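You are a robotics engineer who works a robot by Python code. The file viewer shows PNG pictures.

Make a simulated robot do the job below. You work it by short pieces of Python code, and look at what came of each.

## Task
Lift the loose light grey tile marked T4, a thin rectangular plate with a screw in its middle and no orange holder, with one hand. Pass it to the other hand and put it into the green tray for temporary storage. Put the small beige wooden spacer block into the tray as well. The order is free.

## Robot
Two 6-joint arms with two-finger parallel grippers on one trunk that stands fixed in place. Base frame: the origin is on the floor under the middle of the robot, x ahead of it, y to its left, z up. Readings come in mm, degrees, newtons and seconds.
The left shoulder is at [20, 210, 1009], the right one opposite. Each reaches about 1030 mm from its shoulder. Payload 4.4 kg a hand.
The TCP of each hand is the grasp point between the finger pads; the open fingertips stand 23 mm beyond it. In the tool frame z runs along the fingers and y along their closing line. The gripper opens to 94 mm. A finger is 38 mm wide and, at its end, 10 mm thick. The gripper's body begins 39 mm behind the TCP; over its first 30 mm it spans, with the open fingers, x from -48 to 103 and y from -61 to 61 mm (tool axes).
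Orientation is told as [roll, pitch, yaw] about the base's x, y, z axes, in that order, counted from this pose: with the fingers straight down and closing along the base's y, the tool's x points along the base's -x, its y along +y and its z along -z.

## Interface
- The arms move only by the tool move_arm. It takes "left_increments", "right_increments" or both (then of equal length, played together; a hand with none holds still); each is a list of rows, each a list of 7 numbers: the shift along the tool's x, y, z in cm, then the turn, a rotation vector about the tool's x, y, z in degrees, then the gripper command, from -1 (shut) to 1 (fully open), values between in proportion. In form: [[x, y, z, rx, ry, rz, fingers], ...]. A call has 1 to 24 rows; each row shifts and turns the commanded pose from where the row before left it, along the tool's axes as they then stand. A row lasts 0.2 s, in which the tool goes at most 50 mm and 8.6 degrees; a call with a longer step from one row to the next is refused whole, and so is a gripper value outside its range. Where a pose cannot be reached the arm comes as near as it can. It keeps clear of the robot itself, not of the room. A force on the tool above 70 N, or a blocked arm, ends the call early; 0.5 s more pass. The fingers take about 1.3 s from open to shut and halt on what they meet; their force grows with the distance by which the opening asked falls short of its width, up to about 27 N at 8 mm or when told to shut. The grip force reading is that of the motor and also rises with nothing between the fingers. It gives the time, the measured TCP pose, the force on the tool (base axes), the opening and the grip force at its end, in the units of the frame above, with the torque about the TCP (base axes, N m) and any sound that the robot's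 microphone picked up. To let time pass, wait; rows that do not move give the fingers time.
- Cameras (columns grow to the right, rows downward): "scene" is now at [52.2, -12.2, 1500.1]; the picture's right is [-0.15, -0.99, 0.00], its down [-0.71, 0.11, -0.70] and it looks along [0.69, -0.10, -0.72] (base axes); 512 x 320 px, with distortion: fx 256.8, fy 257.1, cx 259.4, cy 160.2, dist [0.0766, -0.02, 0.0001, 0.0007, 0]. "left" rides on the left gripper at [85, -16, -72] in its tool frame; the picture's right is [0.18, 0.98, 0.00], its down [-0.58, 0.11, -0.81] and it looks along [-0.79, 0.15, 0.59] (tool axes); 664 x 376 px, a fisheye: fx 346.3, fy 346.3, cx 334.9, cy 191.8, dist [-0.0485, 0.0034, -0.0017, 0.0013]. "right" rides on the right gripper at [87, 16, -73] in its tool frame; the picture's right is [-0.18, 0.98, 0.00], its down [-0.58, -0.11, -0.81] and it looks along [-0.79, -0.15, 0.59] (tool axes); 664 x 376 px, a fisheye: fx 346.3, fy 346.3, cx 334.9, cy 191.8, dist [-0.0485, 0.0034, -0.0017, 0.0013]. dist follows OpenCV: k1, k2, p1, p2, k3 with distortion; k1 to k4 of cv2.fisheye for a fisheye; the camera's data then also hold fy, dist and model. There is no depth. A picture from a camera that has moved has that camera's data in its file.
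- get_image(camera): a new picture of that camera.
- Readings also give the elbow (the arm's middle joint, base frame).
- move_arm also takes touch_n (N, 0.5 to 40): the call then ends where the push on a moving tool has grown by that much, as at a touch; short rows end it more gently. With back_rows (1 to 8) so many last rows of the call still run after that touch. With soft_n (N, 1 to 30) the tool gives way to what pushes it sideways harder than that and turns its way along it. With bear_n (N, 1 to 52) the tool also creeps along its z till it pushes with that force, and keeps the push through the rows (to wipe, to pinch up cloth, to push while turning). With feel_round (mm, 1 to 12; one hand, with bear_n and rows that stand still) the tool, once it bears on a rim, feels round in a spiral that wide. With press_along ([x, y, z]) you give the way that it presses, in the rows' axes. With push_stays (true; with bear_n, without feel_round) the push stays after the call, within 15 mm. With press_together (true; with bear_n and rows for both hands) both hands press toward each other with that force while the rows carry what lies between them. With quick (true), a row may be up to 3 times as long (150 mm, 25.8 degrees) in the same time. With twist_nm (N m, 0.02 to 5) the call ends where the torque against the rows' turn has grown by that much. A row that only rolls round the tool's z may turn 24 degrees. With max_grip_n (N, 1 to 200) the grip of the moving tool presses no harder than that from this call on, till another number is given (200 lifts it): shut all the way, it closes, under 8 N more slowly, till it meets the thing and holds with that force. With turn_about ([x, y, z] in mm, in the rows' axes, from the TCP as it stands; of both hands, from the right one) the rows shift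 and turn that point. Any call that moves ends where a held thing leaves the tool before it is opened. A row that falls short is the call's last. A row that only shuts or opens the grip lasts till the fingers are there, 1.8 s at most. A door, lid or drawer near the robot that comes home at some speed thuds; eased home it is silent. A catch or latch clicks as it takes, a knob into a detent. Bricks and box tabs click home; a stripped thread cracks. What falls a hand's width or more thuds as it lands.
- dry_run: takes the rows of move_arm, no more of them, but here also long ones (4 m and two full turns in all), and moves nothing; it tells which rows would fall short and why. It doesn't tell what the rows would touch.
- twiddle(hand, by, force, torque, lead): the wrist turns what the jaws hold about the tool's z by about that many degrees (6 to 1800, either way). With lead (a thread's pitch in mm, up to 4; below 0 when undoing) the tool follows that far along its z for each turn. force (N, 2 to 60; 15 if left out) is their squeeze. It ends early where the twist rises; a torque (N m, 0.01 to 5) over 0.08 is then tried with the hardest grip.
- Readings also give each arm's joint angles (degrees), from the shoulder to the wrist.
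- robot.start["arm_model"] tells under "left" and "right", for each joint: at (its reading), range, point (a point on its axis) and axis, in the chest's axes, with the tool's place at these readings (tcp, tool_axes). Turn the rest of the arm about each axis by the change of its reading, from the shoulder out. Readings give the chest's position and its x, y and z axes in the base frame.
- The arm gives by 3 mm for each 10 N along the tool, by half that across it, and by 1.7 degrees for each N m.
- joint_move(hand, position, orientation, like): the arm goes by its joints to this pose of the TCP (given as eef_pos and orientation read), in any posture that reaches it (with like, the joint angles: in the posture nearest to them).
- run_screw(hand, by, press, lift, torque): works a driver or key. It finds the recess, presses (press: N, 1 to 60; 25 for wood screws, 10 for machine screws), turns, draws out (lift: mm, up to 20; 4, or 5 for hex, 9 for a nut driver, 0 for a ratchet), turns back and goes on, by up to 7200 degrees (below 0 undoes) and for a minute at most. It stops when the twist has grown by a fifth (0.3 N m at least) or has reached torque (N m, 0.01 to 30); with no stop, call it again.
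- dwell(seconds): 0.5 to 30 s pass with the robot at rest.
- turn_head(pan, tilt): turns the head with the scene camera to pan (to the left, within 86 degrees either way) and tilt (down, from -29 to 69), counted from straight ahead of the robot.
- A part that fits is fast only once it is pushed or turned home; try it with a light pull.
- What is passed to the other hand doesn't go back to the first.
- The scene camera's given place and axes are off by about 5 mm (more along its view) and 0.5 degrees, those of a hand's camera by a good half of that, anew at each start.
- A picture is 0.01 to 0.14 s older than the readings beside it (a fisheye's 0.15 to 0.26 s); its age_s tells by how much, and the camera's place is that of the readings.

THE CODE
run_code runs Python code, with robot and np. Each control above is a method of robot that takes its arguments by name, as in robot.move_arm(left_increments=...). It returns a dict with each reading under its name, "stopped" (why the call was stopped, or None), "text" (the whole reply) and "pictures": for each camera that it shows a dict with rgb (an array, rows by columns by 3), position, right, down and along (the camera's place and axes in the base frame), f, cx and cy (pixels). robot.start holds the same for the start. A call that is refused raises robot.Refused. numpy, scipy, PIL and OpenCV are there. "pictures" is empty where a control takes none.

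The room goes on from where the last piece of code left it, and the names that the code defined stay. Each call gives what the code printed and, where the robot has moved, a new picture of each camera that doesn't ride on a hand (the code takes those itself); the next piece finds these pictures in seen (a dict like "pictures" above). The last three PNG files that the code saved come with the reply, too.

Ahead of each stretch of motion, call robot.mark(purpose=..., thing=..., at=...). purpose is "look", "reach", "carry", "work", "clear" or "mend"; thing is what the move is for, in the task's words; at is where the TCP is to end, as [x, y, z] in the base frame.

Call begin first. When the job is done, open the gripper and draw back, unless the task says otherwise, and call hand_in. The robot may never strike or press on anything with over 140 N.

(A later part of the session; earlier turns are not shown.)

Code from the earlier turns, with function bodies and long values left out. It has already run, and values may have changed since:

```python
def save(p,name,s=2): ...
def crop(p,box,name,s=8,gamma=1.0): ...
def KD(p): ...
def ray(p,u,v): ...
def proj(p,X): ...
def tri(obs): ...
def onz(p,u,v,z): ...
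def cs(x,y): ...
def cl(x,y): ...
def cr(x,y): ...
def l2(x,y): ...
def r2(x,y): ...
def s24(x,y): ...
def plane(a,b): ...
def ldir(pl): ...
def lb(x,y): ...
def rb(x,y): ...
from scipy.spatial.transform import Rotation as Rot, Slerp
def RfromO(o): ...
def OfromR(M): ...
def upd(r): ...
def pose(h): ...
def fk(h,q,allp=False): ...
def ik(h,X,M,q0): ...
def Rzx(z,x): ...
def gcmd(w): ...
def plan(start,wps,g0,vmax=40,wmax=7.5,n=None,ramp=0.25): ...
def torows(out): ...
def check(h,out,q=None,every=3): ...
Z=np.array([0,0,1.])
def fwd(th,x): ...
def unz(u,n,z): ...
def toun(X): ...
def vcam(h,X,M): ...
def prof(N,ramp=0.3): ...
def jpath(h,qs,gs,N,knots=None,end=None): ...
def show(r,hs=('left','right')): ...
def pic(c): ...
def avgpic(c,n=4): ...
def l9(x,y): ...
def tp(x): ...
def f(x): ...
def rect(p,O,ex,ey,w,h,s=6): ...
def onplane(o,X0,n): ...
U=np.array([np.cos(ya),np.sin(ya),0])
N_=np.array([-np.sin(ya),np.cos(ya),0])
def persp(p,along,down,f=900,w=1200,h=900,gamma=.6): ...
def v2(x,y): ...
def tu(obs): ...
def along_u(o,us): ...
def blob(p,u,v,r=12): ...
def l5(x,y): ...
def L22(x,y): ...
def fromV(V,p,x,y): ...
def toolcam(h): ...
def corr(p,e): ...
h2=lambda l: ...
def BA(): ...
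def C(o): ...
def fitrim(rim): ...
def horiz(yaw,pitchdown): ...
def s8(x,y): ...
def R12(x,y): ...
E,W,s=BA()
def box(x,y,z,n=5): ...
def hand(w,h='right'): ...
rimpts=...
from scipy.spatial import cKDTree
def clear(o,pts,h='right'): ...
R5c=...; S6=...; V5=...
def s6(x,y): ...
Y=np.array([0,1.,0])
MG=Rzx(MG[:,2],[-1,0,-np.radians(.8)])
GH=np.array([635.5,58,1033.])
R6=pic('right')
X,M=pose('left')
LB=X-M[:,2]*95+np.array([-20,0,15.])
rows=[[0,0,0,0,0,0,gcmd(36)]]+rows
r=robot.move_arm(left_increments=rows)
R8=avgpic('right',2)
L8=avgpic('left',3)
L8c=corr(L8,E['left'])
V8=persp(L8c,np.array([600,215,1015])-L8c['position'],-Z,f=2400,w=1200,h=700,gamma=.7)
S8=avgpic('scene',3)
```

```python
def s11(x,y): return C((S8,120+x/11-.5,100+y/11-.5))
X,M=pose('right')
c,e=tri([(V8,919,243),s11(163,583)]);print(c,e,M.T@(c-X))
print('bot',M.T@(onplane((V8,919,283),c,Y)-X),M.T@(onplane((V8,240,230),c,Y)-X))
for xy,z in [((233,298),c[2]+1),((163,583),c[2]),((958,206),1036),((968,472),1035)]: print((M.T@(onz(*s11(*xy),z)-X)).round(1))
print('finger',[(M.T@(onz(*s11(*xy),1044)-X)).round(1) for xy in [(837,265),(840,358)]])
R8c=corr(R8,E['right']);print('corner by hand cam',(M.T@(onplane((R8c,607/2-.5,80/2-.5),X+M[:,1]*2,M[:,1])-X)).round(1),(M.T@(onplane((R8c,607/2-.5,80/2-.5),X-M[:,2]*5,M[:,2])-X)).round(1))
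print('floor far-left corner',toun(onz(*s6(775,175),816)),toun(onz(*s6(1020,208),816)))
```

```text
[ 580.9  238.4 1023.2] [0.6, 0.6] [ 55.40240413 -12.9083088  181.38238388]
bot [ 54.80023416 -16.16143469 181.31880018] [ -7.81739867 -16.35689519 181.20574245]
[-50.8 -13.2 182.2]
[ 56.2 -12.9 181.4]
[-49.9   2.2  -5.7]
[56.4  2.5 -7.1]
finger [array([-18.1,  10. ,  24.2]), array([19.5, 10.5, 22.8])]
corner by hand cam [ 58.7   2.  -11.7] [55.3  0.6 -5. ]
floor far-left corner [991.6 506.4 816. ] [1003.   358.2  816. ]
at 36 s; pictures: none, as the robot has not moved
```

```python
tz=np.linspace(-6,181.5,25);ty=-14.7*(np.clip(tz,0,None)/181.5)**2
TP=np.array([[x,y-2,z] for x in np.linspace(-50.5,56,15) for y,z in zip(ty,tz)]+[[x,-37,z] for x in (-28,3,34) for z in (75,97)])
def tcp_for(al,h,uf=974,n=418):
    a=np.radians(al);return unz(uf-181.5*np.cos(a)+16.5*np.sin(a),n,816+h+181.5*np.sin(a)+16.5*np.cos(a))
qs=[];qq=[-21,70,0,50,100,-50,-20]
for X_,al in [(unz(795,418,1030),21),(tcp_for(27,52,972),27),(tcp_for(28,9),28)]:
    qq,e=ik('right',X_,fwd(al,N_),qq);qs.append(qq);print(qq.round(1),round(e,2))
rows,o=jpath('right',qs,[0,0,0,0],24,knots=[0,.72,.9,1])
def prof(N,ramp=0.2):
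    t=(np.arange(N)+.5)/N;v=np.minimum(1,np.minimum(t,1-t)/ramp);return np.r_[0,np.cumsum(v)]/v.sum()
rows,o=jpath('right',qs,[0,0,0,0],24,knots=[0,.75,.91,1])
tr=cKDTree(rimpts);hc=clear(o,rimpts)
for (X_,M_,g),rw,c in zip(o[1:],rows,hc[1:]):
    p=TP@M_.T+X_;print(toun(X_),OfromR(M_),'step %.1f %.1f'%(np.linalg.norm(rw[:3]),np.linalg.norm(rw[3:6])),'tile-rim',int(tr.query(p)[0].min()),'low',int(p[:,2].min()),'ymax',int(p[:,1].max()),'hand-rim',c)
```

```text
[-24.2  70.9   0.   37.3  91.  -53.1  -4.3] 0.0
[-20.8  77.2   0.   29.3  99.  -50.9 -11.3] 0.0
[-19.7  80.3   0.   27.8  98.8 -49.8 -10.3] 0.0
[ 554.2  328.3 1031.7] [90.  -0.4 -1. ] step 0.6 1.6 tile-rim 164 low 994 ymax 242 hand-rim 112
[ 563.9  341.9 1027.4] [86.9  0.5 -4.3] step 1.7 4.6 tile-rim 154 low 985 ymax 252 hand-rim 105
[ 581.1  362.2 1021.3] [ 82.3   1.4 -10.2] step 2.7 7.5 tile-rim 134 low 971 ymax 264 hand-rim 97
[ 606.4  385.4 1015.6] [ 76.9   1.7 -18.9] step 3.5 10.1 tile-rim 96 low 956 ymax 271 hand-rim 85
[ 639.4  407.2 1012.8] [ 71.7   1.1 -30.2] step 4.0 12.4 tile-rim 55 low 939 ymax 268 hand-rim 79
[ 672.7  421.6 1014.3] [ 68.3  -0.4 -42.2] step 3.6 12.5 tile-rim 46 low 931 ymax 251 hand-rim 83
[ 702.3  428.5 1019.1] [ 66.6  -1.9 -53.7] step 3.1 11.8 tile-rim 47 low 929 ymax 224 hand-rim 90
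[ 727.3  429.8 1025.6] [ 66.1  -3.3 -64.5] step 2.6 10.9 tile-rim 43 low 933 ymax 192 hand-rim 96
[ 747.1  427.4 1032.4] [ 66.4  -4.2 -74.5] step 2.1 10.0 tile-rim 48 low 940 ymax 157 hand-rim 101
[ 762.2  422.8 1038.5] [ 67.1  -4.6 -83.6] step 1.7 9.1 tile-rim 54 low 948 ymax 123 hand-rim 105
[ 773.1  417.6 1042.9] [ 67.9  -4.7 -91.6] step 1.3 8.0 tile-rim 58 low 954 ymax 103 hand-rim 109
[ 780.7  412.8 1045.5] [ 68.5  -4.4 -98.6] step 0.9 6.9 tile-rim 61 low 959 ymax 95 hand-rim 112
[ 785.8  409.3 1045.9] [  69.    -3.8 -104.3] step 0.6 5.8 tile-rim 66 low 961 ymax 89 hand-rim 114
[ 789.2  407.8 1044.1] [  69.3   -3.1 -109. ] step 0.4 4.7 tile-rim 70 low 961 ymax 86 hand-rim 114
[ 791.7  408.8 1040.5] [  69.3   -2.2 -112.3] step 0.5 3.5 tile-rim 71 low 958 ymax 85 hand-rim 112
[ 793.6  412.7 1035.2] [  69.2   -1.1 -114.5] step 0.7 2.4 tile-rim 67 low 954 ymax 87 hand-rim 109
[ 795.5  419.4 1028.3] [  68.9    0.2 -115.4] step 1.0 1.6 tile-rim 59 low 947 ymax 92 hand-rim 104
[ 802.2  421.7 1011.4] [  67.     0.6 -115.6] step 1.8 2.0 tile-rim 40 low 924 ymax 91 hand-rim 92
[811.6 419.7 986.8] [  64.3    0.3 -115.5] step 2.6 2.7 tile-rim 27 low 892 ymax 85 hand-rim 76
[818.1 418.  963.7] [  63.    -0.  -115.3] step 2.4 1.4 tile-rim 23 low 866 ymax 81 hand-rim 60
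[820.7 417.6 947.1] [  62.6   -0.1 -115.3] step 1.7 0.4 tile-rim 22 low 848 ymax 80 hand-rim 47
[821.6 417.7 935. ] [  62.3   -0.1 -115.3] step 1.2 0.3 tile-rim 20 low 835 ymax 79 hand-rim 37
[821.6 417.9 927.4] [  62.1   -0.  -115.3] step 0.8 0.2 tile-rim 24 low 827 ymax 80 hand-rim 31
[821.5 418.  924.8] [  62.     0.  -115.3] step 0.3 0.1 tile-rim 25 low 824 ymax 80 hand-rim 29
at 36 s; pictures: none, as the robot has not moved
```

```python
def retime(dense,N,vmax=28,wmax=7.5,ramp=.14):
    d=[np.hypot(np.linalg.norm(b[0]-a[0])/vmax*.8,np.degrees(Rot.from_matrix(a[1].T@b[1]).magnitude())/wmax)+1e-9 for a,b in zip(dense[:-1],dense[1:])]
    s=np.r_[0,np.cumsum(d)];s/=s[-1];sl=Slerp(s,Rot.from_matrix([a[1] for a in dense]));Xs=np.array([a[0] for a in dense]);gs=[a[2] for a in dense]
    out=[(np.array([np.interp(t,s,Xs[:,i]) for i in range(3)]),sl(min(t,1)).as_matrix(),float(np.interp(t,s,gs))) for t in prof(N,ramp)]
    return torows(out),out
qs[0],e=ik('right',unz(797,418,1022),fwd(20,N_),qs[0])
_,dense=jpath('right',qs,[0,0,0,0],300,knots=[0,.75,.91,1])
rows,o=retime(dense,24)
hc=clear(o,rimpts);mn=999
for (X_,M_,g),rw,c in zip(o[1:],rows,hc[1:]):
    p=TP@M_.T+X_;mn=min(mn,tr.query(p)[0].min(),c);print(toun(X_),OfromR(M_),'step %.1f %.1f'%(np.linalg.norm(rw[:3]),np.linalg.norm(rw[3:6])),'tile-rim',int(tr.query(p)[0].min()),'low',int(p[:,2].min()),'hand-rim',c)
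ok=max(np.linalg.norm(rw[3:6]) for rw in rows)<8.55
d=robot.dry_run(right_increments=rows)['text'];print(d,ok,mn)
if d.startswith('every') and ok and mn>15:
    robot.mark(purpose='carry',thing='light grey tile T4',at=tcp_for(28,0).round().tolist())
    r=robot.move_arm(right_increments=rows);show(r,['right'])
    R9=avgpic('right',2);R9['name']='right';save(R9,'a.png')
    S9=avgpic('scene',3);S9['name']='scene';crop(S9,(150,70,310,170),'b.png',8)
```

```text
[ 552.9  326.3 1032.2] [90.5 -0.4 -0.5] step 0.4 0.9 tile-rim 165 low 995 hand-rim 113
[ 558.3  334.6 1028.9] [88.6  0.3 -2.4] step 1.0 2.8 tile-rim 159 low 989 hand-rim 109
[ 568.   347.9 1023.8] [85.6  1.3 -5.8] step 1.7 4.6 tile-rim 148 low 978 hand-rim 102
[ 582.3  364.5 1017.5] [ 81.7   2.3 -10.9] step 2.3 6.3 tile-rim 130 low 965 hand-rim 94
[ 597.7  379.5 1012.2] [ 78.1   2.9 -16.3] step 2.2 6.4 tile-rim 105 low 954 hand-rim 85
[ 614.1  392.8 1008.1] [ 74.9   3.1 -22.2] step 2.2 6.5 tile-rim 78 low 941 hand-rim 77
[ 631.2  404.2 1005.1] [ 72.1   3.  -28.3] step 2.1 6.6 tile-rim 57 low 930 hand-rim 72
[ 648.9  413.7 1003.4] [ 69.7   2.5 -34.7] step 2.0 6.7 tile-rim 38 low 922 hand-rim 69
[ 666.7  421.1 1003. ] [ 67.8   1.7 -41.2] step 1.9 6.8 tile-rim 35 low 917 hand-rim 70
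[ 684.4  426.5 1003.9] [ 66.4   0.8 -48. ] step 1.9 6.9 tile-rim 34 low 915 hand-rim 73
[ 701.7  429.8 1006. ] [ 65.5  -0.2 -54.9] step 1.8 7.0 tile-rim 34 low 915 hand-rim 77
[ 718.2  431.1 1009. ] [ 65.1  -1.2 -61.9] step 1.7 7.1 tile-rim 28 low 916 hand-rim 81
[ 733.6  430.6 1013. ] [ 65.1  -2.1 -69.1] step 1.6 7.2 tile-rim 25 low 919 hand-rim 84
[ 747.7  428.3 1017.5] [ 65.5  -2.9 -76.4] step 1.5 7.3 tile-rim 30 low 924 hand-rim 88
[ 760.2  424.6 1022.2] [ 66.2  -3.5 -83.7] step 1.4 7.4 tile-rim 36 low 930 hand-rim 90
[ 771.   419.8 1026.8] [ 67.2  -3.8 -91.2] step 1.3 7.5 tile-rim 41 low 937 hand-rim 94
[ 780.   414.4 1030.5] [ 68.3  -3.8 -98.9] step 1.1 7.6 tile-rim 46 low 944 hand-rim 98
[ 787.5  409.9 1032. ] [  69.3   -3.2 -106.6] step 0.9 7.8 tile-rim 55 low 949 hand-rim 101
[ 794.4  411.9 1027. ] [  70.    -1.4 -114. ] step 0.9 7.6 tile-rim 62 low 947 hand-rim 100
[ 804.7  421.2 1003.8] [  67.3    0.6 -115.7] step 2.7 3.7 tile-rim 35 low 917 hand-rim 85
[815.6 418.6 973.5] [  63.4    0.1 -115.3] step 3.2 3.9 tile-rim 25 low 877 hand-rim 67
[820.9 417.6 946.7] [  62.6   -0.1 -115.3] step 2.7 0.9 tile-rim 22 low 848 hand-rim 47
[821.7 417.8 930.3] [  62.2   -0.1 -115.3] step 1.6 0.4 tile-rim 22 low 830 hand-rim 33
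[821.5 418.  924.8] [  62.     0.  -115.3] step 0.5 0.2 tile-rim 25 low 824 hand-rim 29
every row is in reach True 22.268070412213227
stopped None t 41.3
right [918.8, 26.9, 924.4] [819.2 417.  924.4] [61.6, 0.2, -115.2] F [-0.6, -0.9, 0.6] M [0.04, 0.11, 0.01] w 4.0 g 27.2 q [-19.8, 80.1, 0.0, 28.3, 99.0, -49.7, -10.2]
  > right joints allow a turn about the tool's z of: [180.0, -160.0]
at 41 s; pictures: scene, a.png, b.png
```

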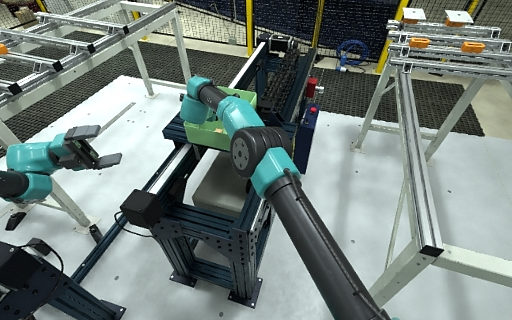

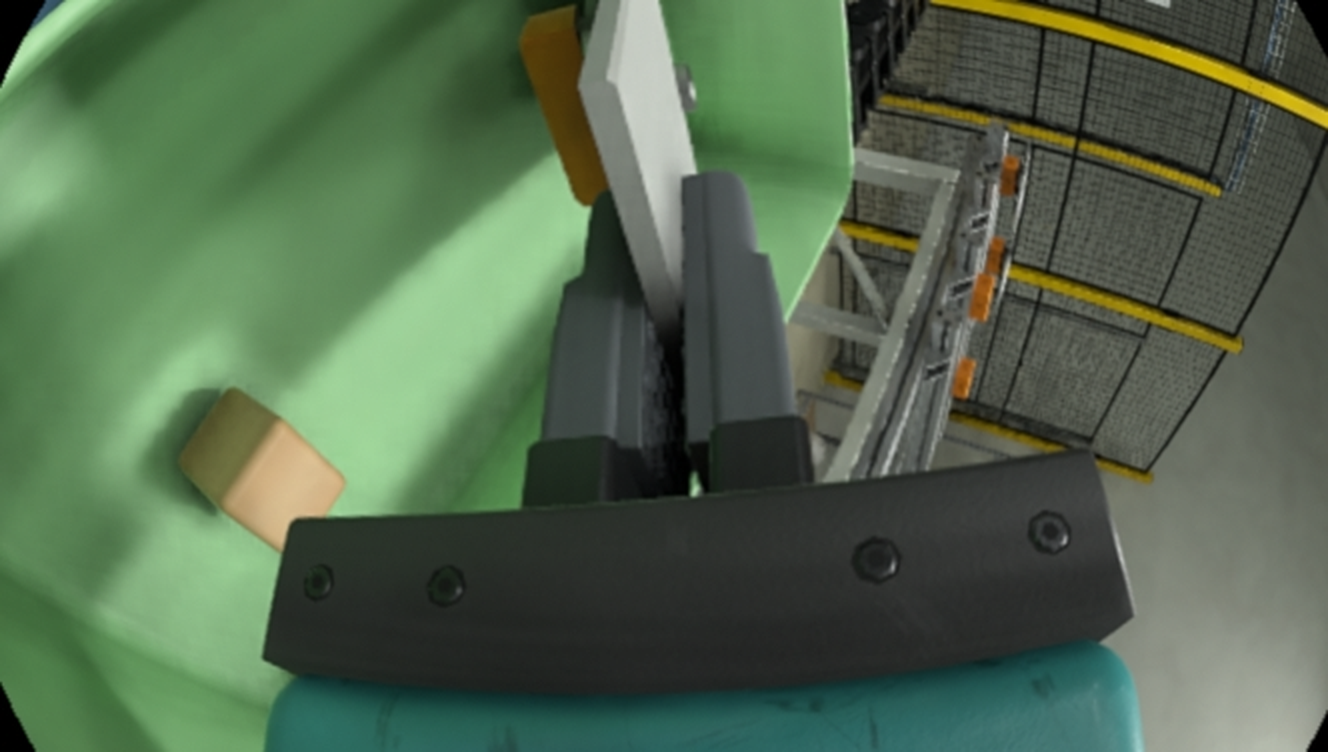

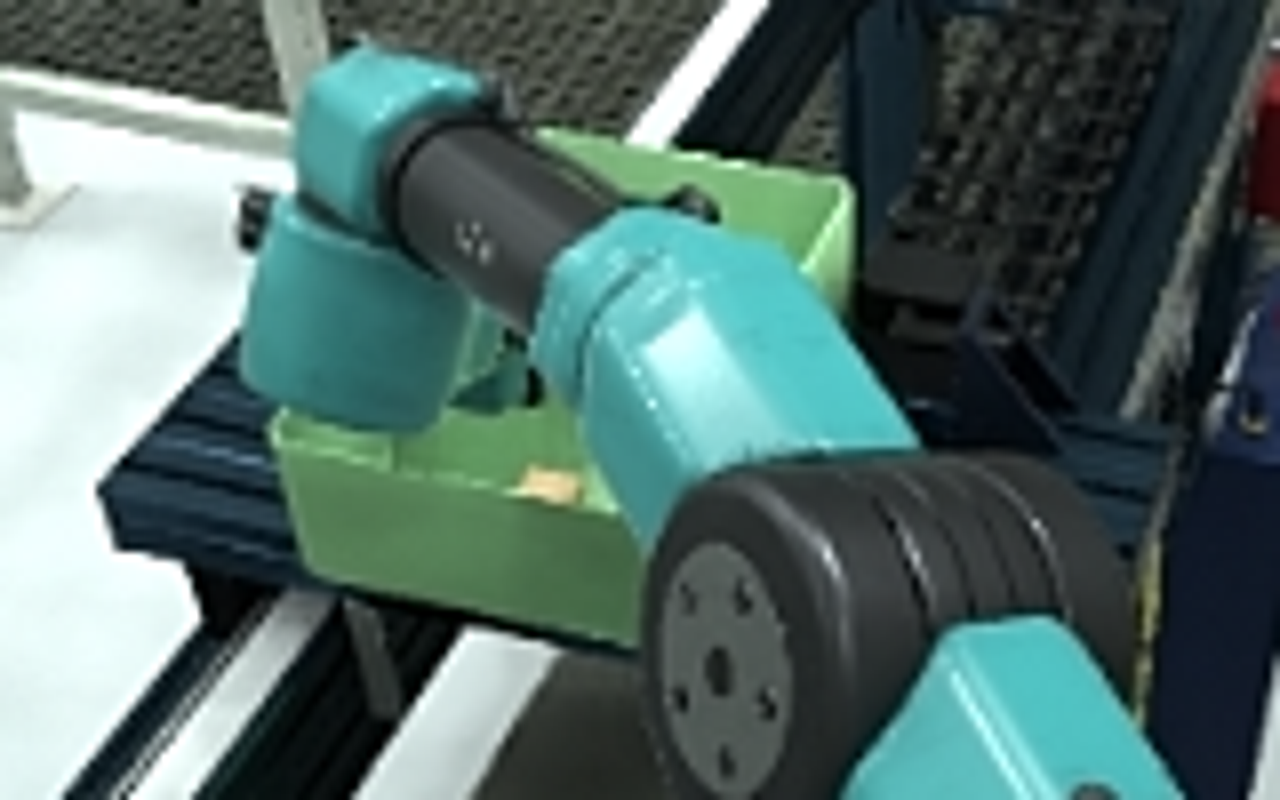

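```python
X,M=pose('right');d=list(map(float,M.T@(np.array([0,0,-.2])+U*.03)))
r=robot.move_arm(right_increments=[d+[0,0,0,-1]]*6,touch_n=1.5);show(r,['right'])
X,M=pose('right');FE=toun(X+M@np.array([2.7,-16.5,181.5]));print('far edge',FE)
R10=avgpic('right',2);R10['name']='right';save(R10,'a.png')
R9c=corr(R9,E['right']);print('block',[toun(onz(R9c,x/2-.5,y/2-.5,846)) for x,y in [(222,507),(281,420),(346,483)]])
```

```text
stopped stopped in row 6 (right hand): the force on the tool changed by as much as was asked; the commanded pose now lies on the row's line, as far along as the tool got t 43.2
right [922.6, 26.6, 916.2] [822.7 418.3 916.2] [62.5, 0.0, -115.2] F [0.6, 0.2, 0.3] M [-0.06, -0.05, 0.01] w 4.0 g 26.8 q [-19.6, 81.1, 0.0, 27.6, 97.8, -49.5, -9.4]
  > right joints allow a turn about the tool's z of: [180.0, -160.0]
  > stopped in row 6 (right hand): the force on the tool changed by as much as was asked; the commanded pose now lies on the row's line, as far along as the tool got
far edge [976.1 421.3 817.8]
block [array([753.3, 412.6, 846. ]), array([777., 413., 846.]), array([776.9, 385.3, 846. ])]
at 43 s; pictures: scene, a.png
```

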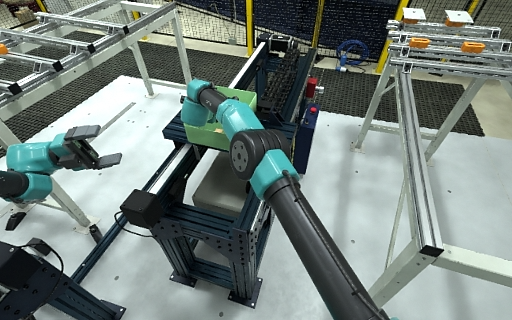

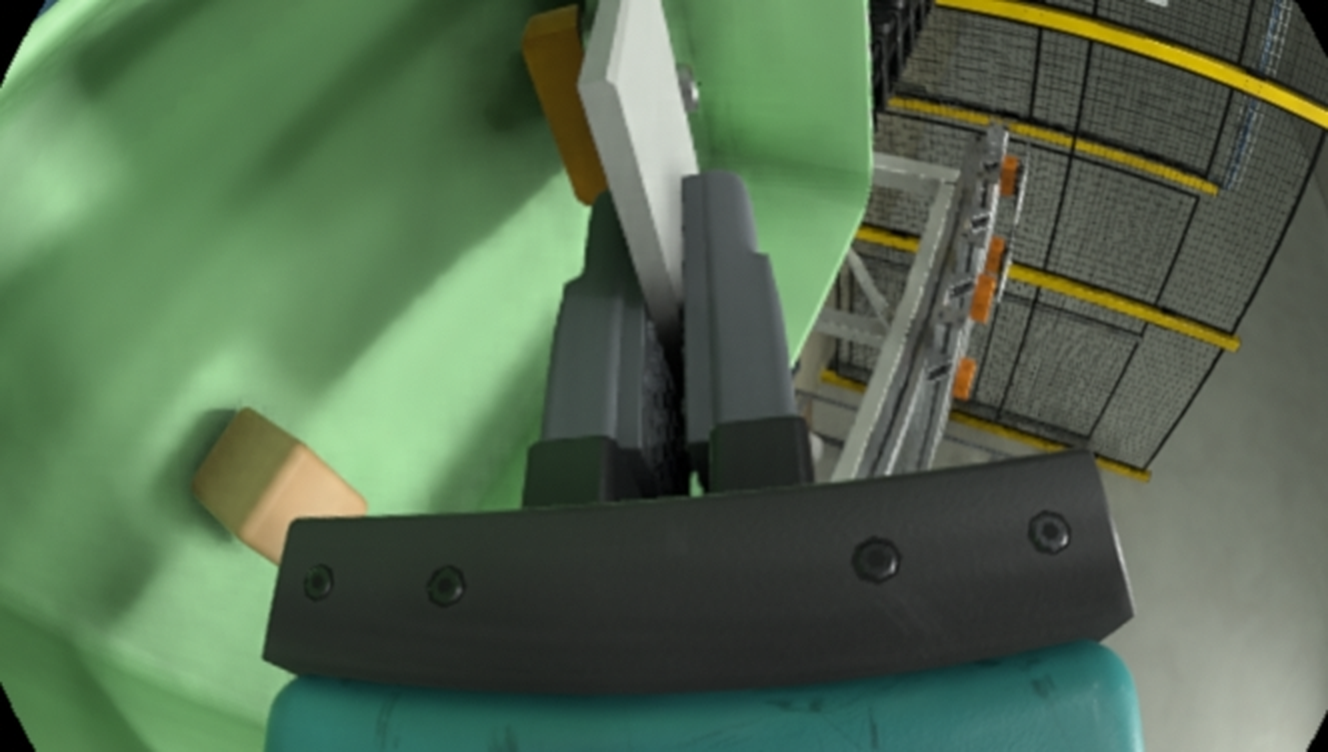

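```python
X,M=pose('right');RL=unz(827.3,418.3,903.6);MRL=fwd(34,N_)
rows,o=plan((X,M),[(RL,MRL,94)],16,n=7,ramp=.3)
rows=[[0,0,0,0,0,0,0]]+rows
for rw,w in zip(rows,np.linspace(15,94,8)): rw[6]=gcmd(w)
print(robot.dry_run(right_increments=rows)['text'],clear(o,rimpts))
robot.mark(purpose='carry',thing='light grey tile T4',at=RL.round().tolist())
r=robot.move_arm(right_increments=rows);show(r,['right'])
R11=avgpic('right',2);R11=pic('right');R11['name']='right';save(R11,'a.png')
```

```text
every row is in reach [21, 21, 22, 22, 23, 22, 17, 15]
stopped None t 45.3
right [925.4, 23.6, 903.6] [826.6 416.8 903.6] [55.6, -0.2, -115.3] F [-0.4, -0.4, 0.2] M [-0.02, 0.0, 0.0] w 93.7 g 0.0 q [-18.1, 83.5, 0.0, 21.2, 109.3, -50.7, -20.3]
  > right joints allow a turn about the tool's z of: [190.0, -150.0]
at 45 s; pictures: scene, a.png
```

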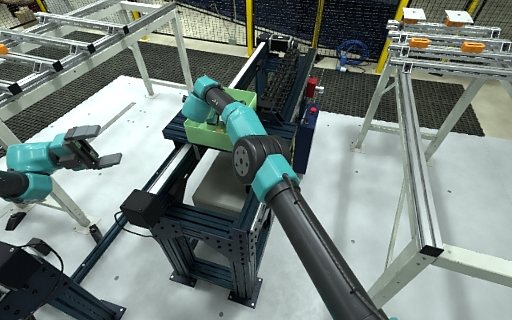

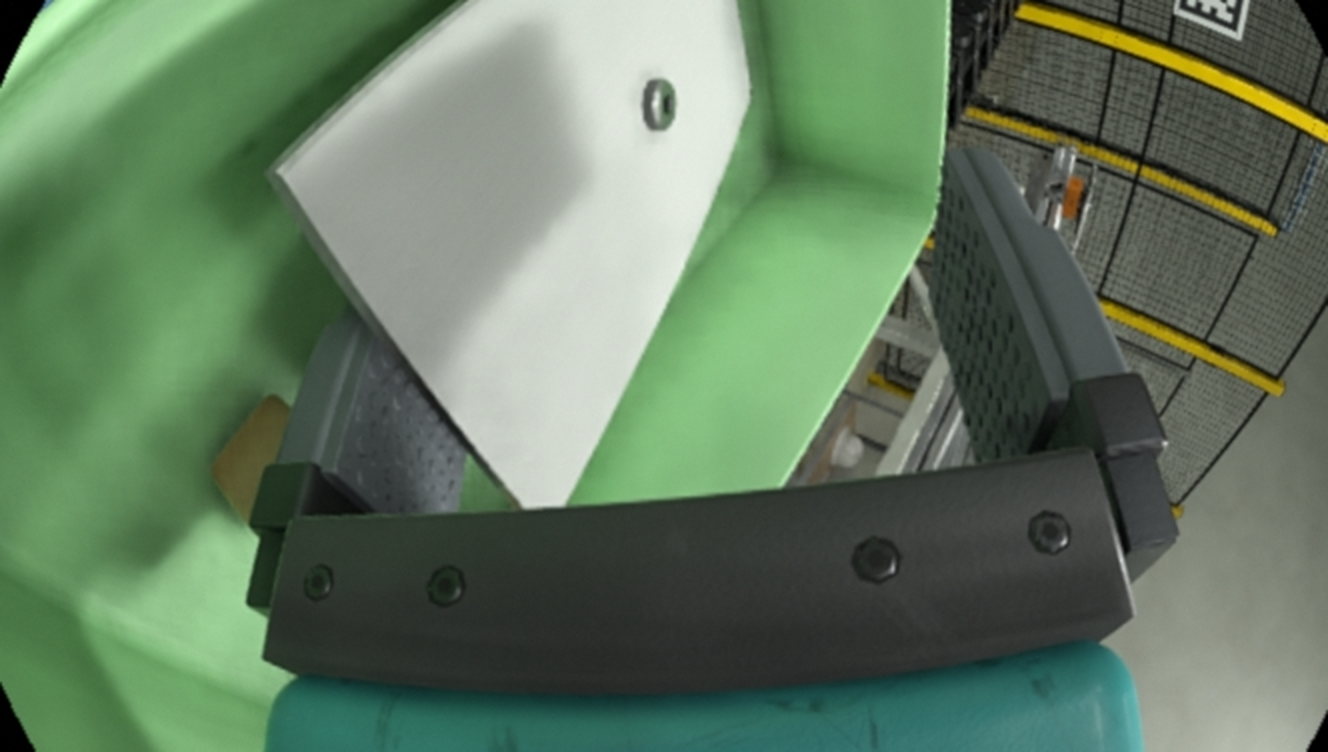

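```python
X,M=pose('right');R11c=corr(R11,E['right'])
for xy,xx in [((267,174),57),((283,178),57),((380,342),19),((468,450),-19)]:
    p=onplane((R11c,xy[0]/2-.5,xy[1]/2-.5),X+M[:,0]*xx,M[:,0]);print((M.T@(p-X)).round(1),toun(p))
print('screw',toun(onplane((R11c,657/2-.5,105/2-.5),N_*421,N_)))
crop(R11,(120,120,290,270),'a.png',6,.6)
END=unz(640,400,1085)
rows,o=plan((X,M),[(X-M[:,2]*20,M,94),(X-M[:,2]*40,M,94),(unz(768,415,975),M,94),(END,M,94)],94,vmax=24,ramp=.3)
print(len(rows),clear(o,rimpts));print([(M.T@(a[0]-X)).round().tolist() for a in o[:8]]);q=check('right',o);print(robot.dry_run(right_increments=rows)['text'])
```

```text
[ 57.  -41.5  -9.9] [794.9 473.7 874.7]
[ 57.  -37.3 -12.6] [795.1 473.7 879.7]
[ 19.  -46.3  -5.3] [796.1 435.7 868.3]
[-19.  -48.   -2.5] [797.3 397.7 865.5]
screw [885.3 421.  857.6]
16 [15, 16, 15, 16, 16, 24, 40, 47, 52, 61, 75, 93, 111, 125, 136, 143, 145]
[[0.0, 0.0, 0.0], [0.0, -0.0, -2.0], [-0.0, -0.0, -10.0], [0.0, -0.0, -22.0], [0.0, -0.0, -39.0], [-1.0, 9.0, -59.0], [-2.0, 22.0, -80.0], [-3.0, 30.0, -101.0]]
0 [925.  24. 904.] [-18.  83.   0.  22. 109. -51. -20.] err 0.0 dq 0 elb [ 466.  -78. 1072.] wr [ 793.   86. 1004.]
3 [909.  31. 916.] [-19.  79.   0.  30. 106. -51. -15.] err 0.0 dq 4 elb [ 461.  -80. 1106.] wr [ 777.   94. 1016.]
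6 [876.  45. 967.] [-22.  72.   0.  40. 104. -53. -10.] err 0.0 dq 2 elb [ 442.  -83. 1170.] wr [ 744.  108. 1066.]
9 [ 836.   60. 1020.] [-26.  64.   0.  49. 104. -55.  -7.] err 0.0 dq 3 elb [ 416.  -86. 1229.] wr [ 704.  122. 1120.]
12 [ 784.   77. 1064.] [-30.  58.   0.  58. 103. -58.  -3.] err 0.0 dq 3 elb [ 382.  -88. 1281.] wr [ 652.  140. 1164.]
15 [ 752.   87. 1084.] [-32.  54.   0.  63. 103. -60.  -1.] err 0.0 dq 1 elb [ 362.  -88. 1306.] wr [ 620.  150. 1184.]
16 [ 750.   88. 1085.] [-32.  54.   0.  64. 103. -60.  -1.] err 0.0 dq 0 elb [ 361.  -88. 1308.] wr [ 618.  151. 1185.]
every row is in reach
at 45 s; pictures: scene, a.png
```

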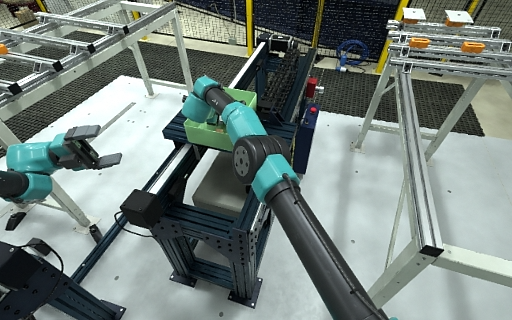

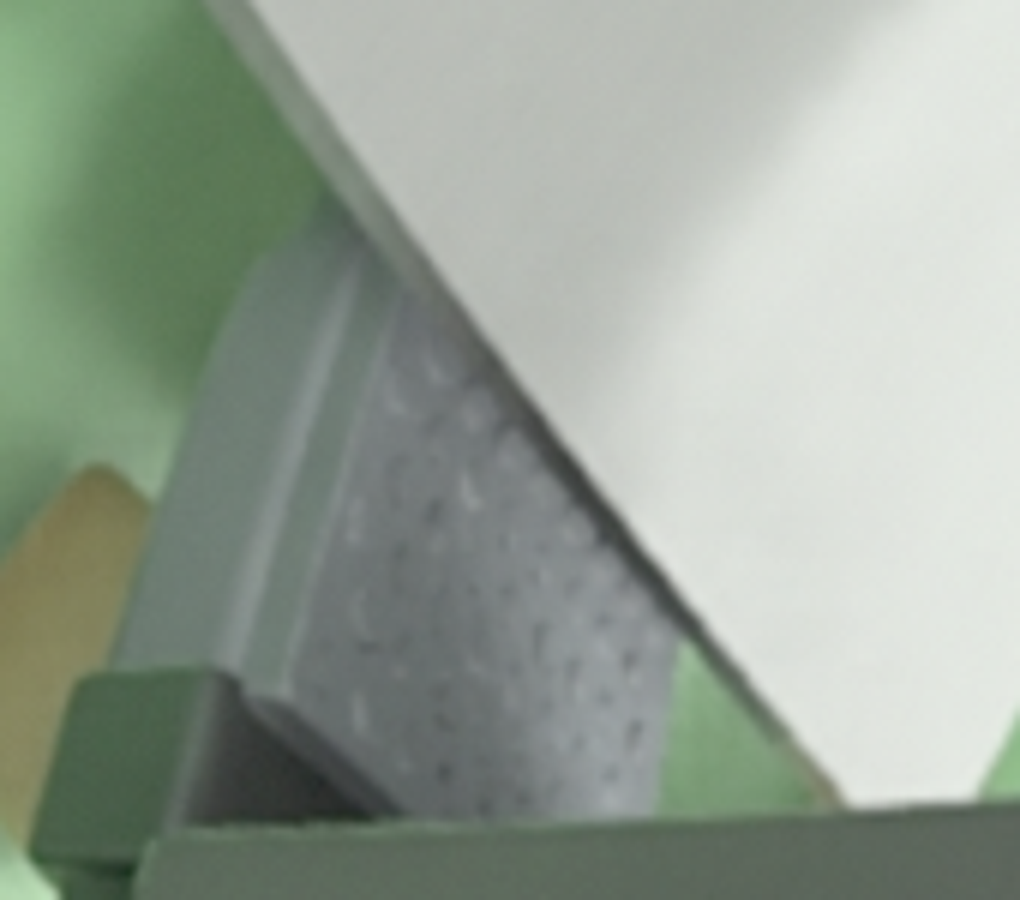

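```python
END=unz(690,170,1085)
rows,o=plan((X,M),[(X-M[:,2]*20,M,94),(X-M[:,2]*42,M,94),(unz(768,412,985),M,94),(END,M,94)],94,vmax=26,ramp=.3)
print(len(rows),clear(o,rimpts));print([(M.T@(a[0]-X)).round().tolist() for a in o[:8]]);q=check('right',o)
d=robot.dry_run(right_increments=rows)['text'];print(d)
if d.startswith('every') and min(clear(o,rimpts))>=13 and len(rows)<=24:
    robot.mark(purpose='clear',thing='light grey tile T4',at=END.round().tolist())
    r=robot.move_arm(right_increments=rows);show(r)
    S12=avgpic('scene',3);crop(S12,(150,70,310,170),'a.png',9)
```

```text
21 [15, 16, 15, 16, 15, 18, 33, 48, 57, 61, 69, 79, 89, 99, 108, 117, 130, 144, 156, 167, 173, 175]
[[0.0, 0.0, 0.0], [0.0, 0.0, -2.0], [-0.0, -0.0, -8.0], [-0.0, -0.0, -18.0], [0.0, -1.0, -33.0], [-1.0, 3.0, -50.0], [-2.0, 17.0, -70.0], [-4.0, 32.0, -90.0]]
0 [925.  24. 904.] [-18.  83.   0.  22. 109. -51. -20.] err 0.0 dq 0 elb [ 466.  -78. 1072.] wr [ 793.   86. 1004.]
3 [912.  30. 914.] [-19.  80.   0.  28. 107. -51. -16.] err 0.0 dq 3 elb [ 462.  -79. 1101.] wr [ 780.   93. 1014.]
6 [882.  43. 957.] [-22.  73.   0.  39. 105. -52. -11.] err 0.0 dq 2 elb [ 446.  -83. 1161.] wr [ 750.  105. 1057.]
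9 [ 848.   39. 1011.] [-24.  65.   0.  49. 104. -54.  -8.] err 0.0 dq 4 elb [ 423.  -97. 1223.] wr [ 717.  101. 1111.]
12 [ 806.    5. 1049.] [-24.  55.   0.  62. 101. -53.  -3.] err 0.0 dq 5 elb [ 392. -132. 1285.] wr [ 674.   68. 1149.]
15 [ 754.  -57. 1076.] [-23.  44.   0.  78.  97. -51.   3.] err 0.0 dq 5 elb [ 350. -185. 1342.] wr [ 622.    6. 1175.]
18 [ 712. -118. 1084.] [-20.  37.   0.  89.  92. -48.   7.] err 0.0 dq 3 elb [ 313. -230. 1375.] wr [ 580.  -55. 1184.]
21 [ 696. -141. 1085.] [-19.  34.   0.  93.  91. -47.   8.] err 0.0 dq 0 elb [ 299. -247. 1384.] wr [ 565.  -78. 1185.]
every row is in reach
stopped None t 50.0
left [617.0, 328.6, 1024.3] [ 417.4  560.8 1024.3] [97.9, 0.6, -179.7] F [0.3, 0.8, -0.5] M [0.06, 0.01, -0.02] w 92.4 g 0.0 q [28.1, 42.5, 0.0, 98.8, -119.5, -97.0, -56.8]
right [697.0, -140.6, 1084.2] [ 690.2  170.8 1084.2] [55.6, -0.1, -115.2] F [0.0, 0.4, 0.0] M [-0.02, 0.03, -0.01] w 93.7 g 0.0 q [-18.5, 33.9, 0.0, 92.7, 90.3, -47.2, 8.6]
  > right joints allow a turn about the tool's z of: [160.0, -180.0]
at 50 s; pictures: scene, a.png
```

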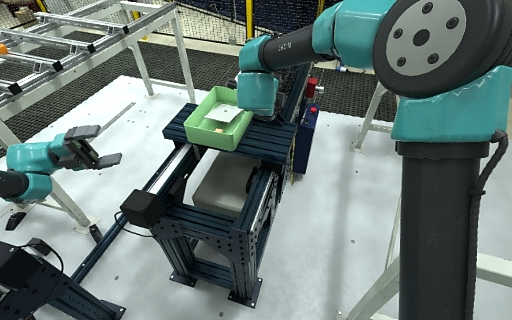

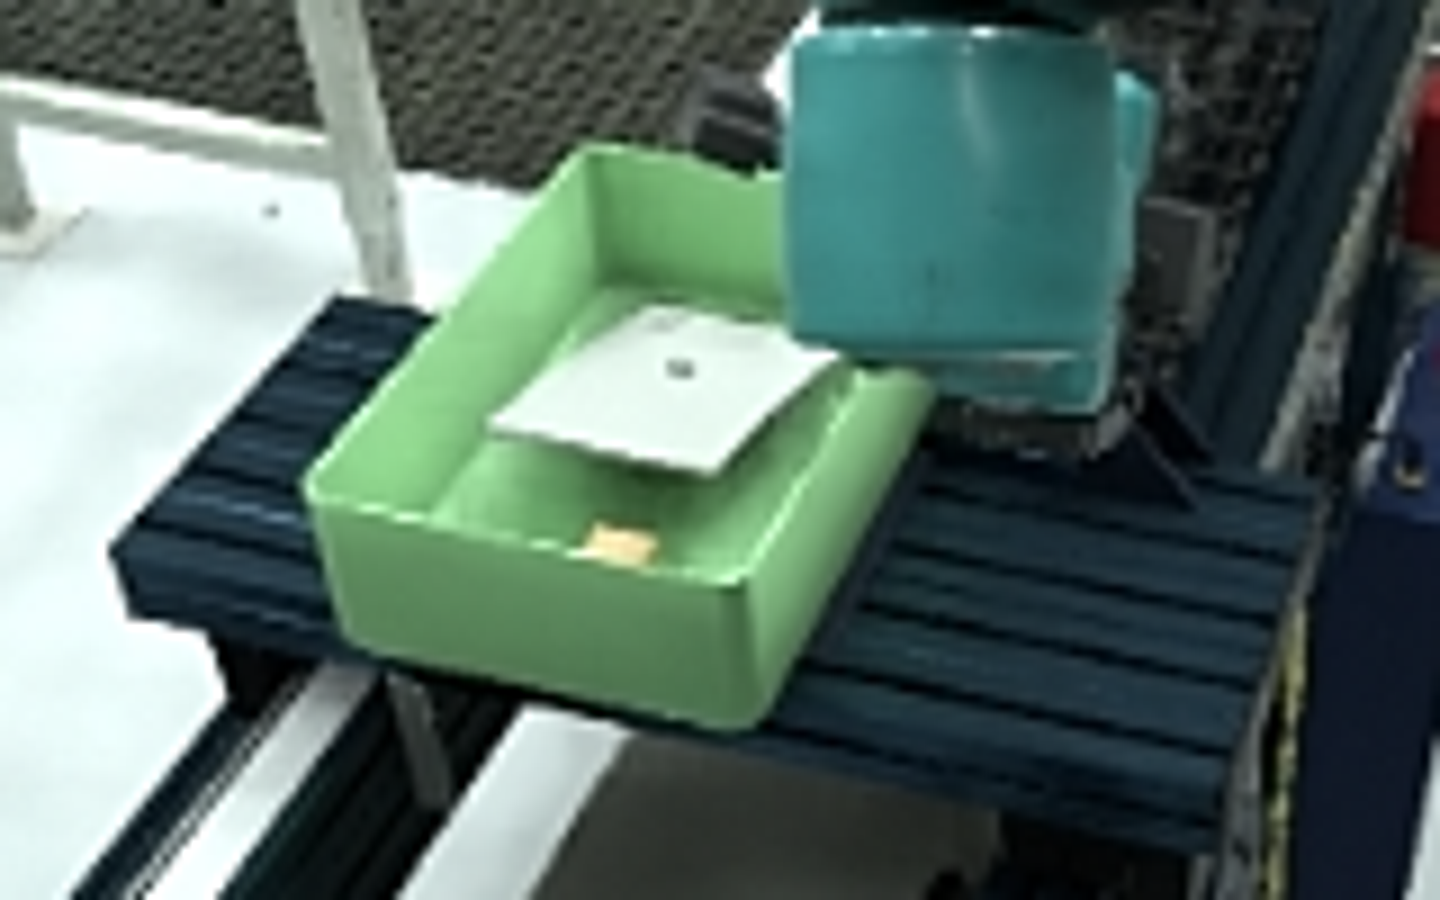

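Request:
hand_in()

```text
Handed in.
```

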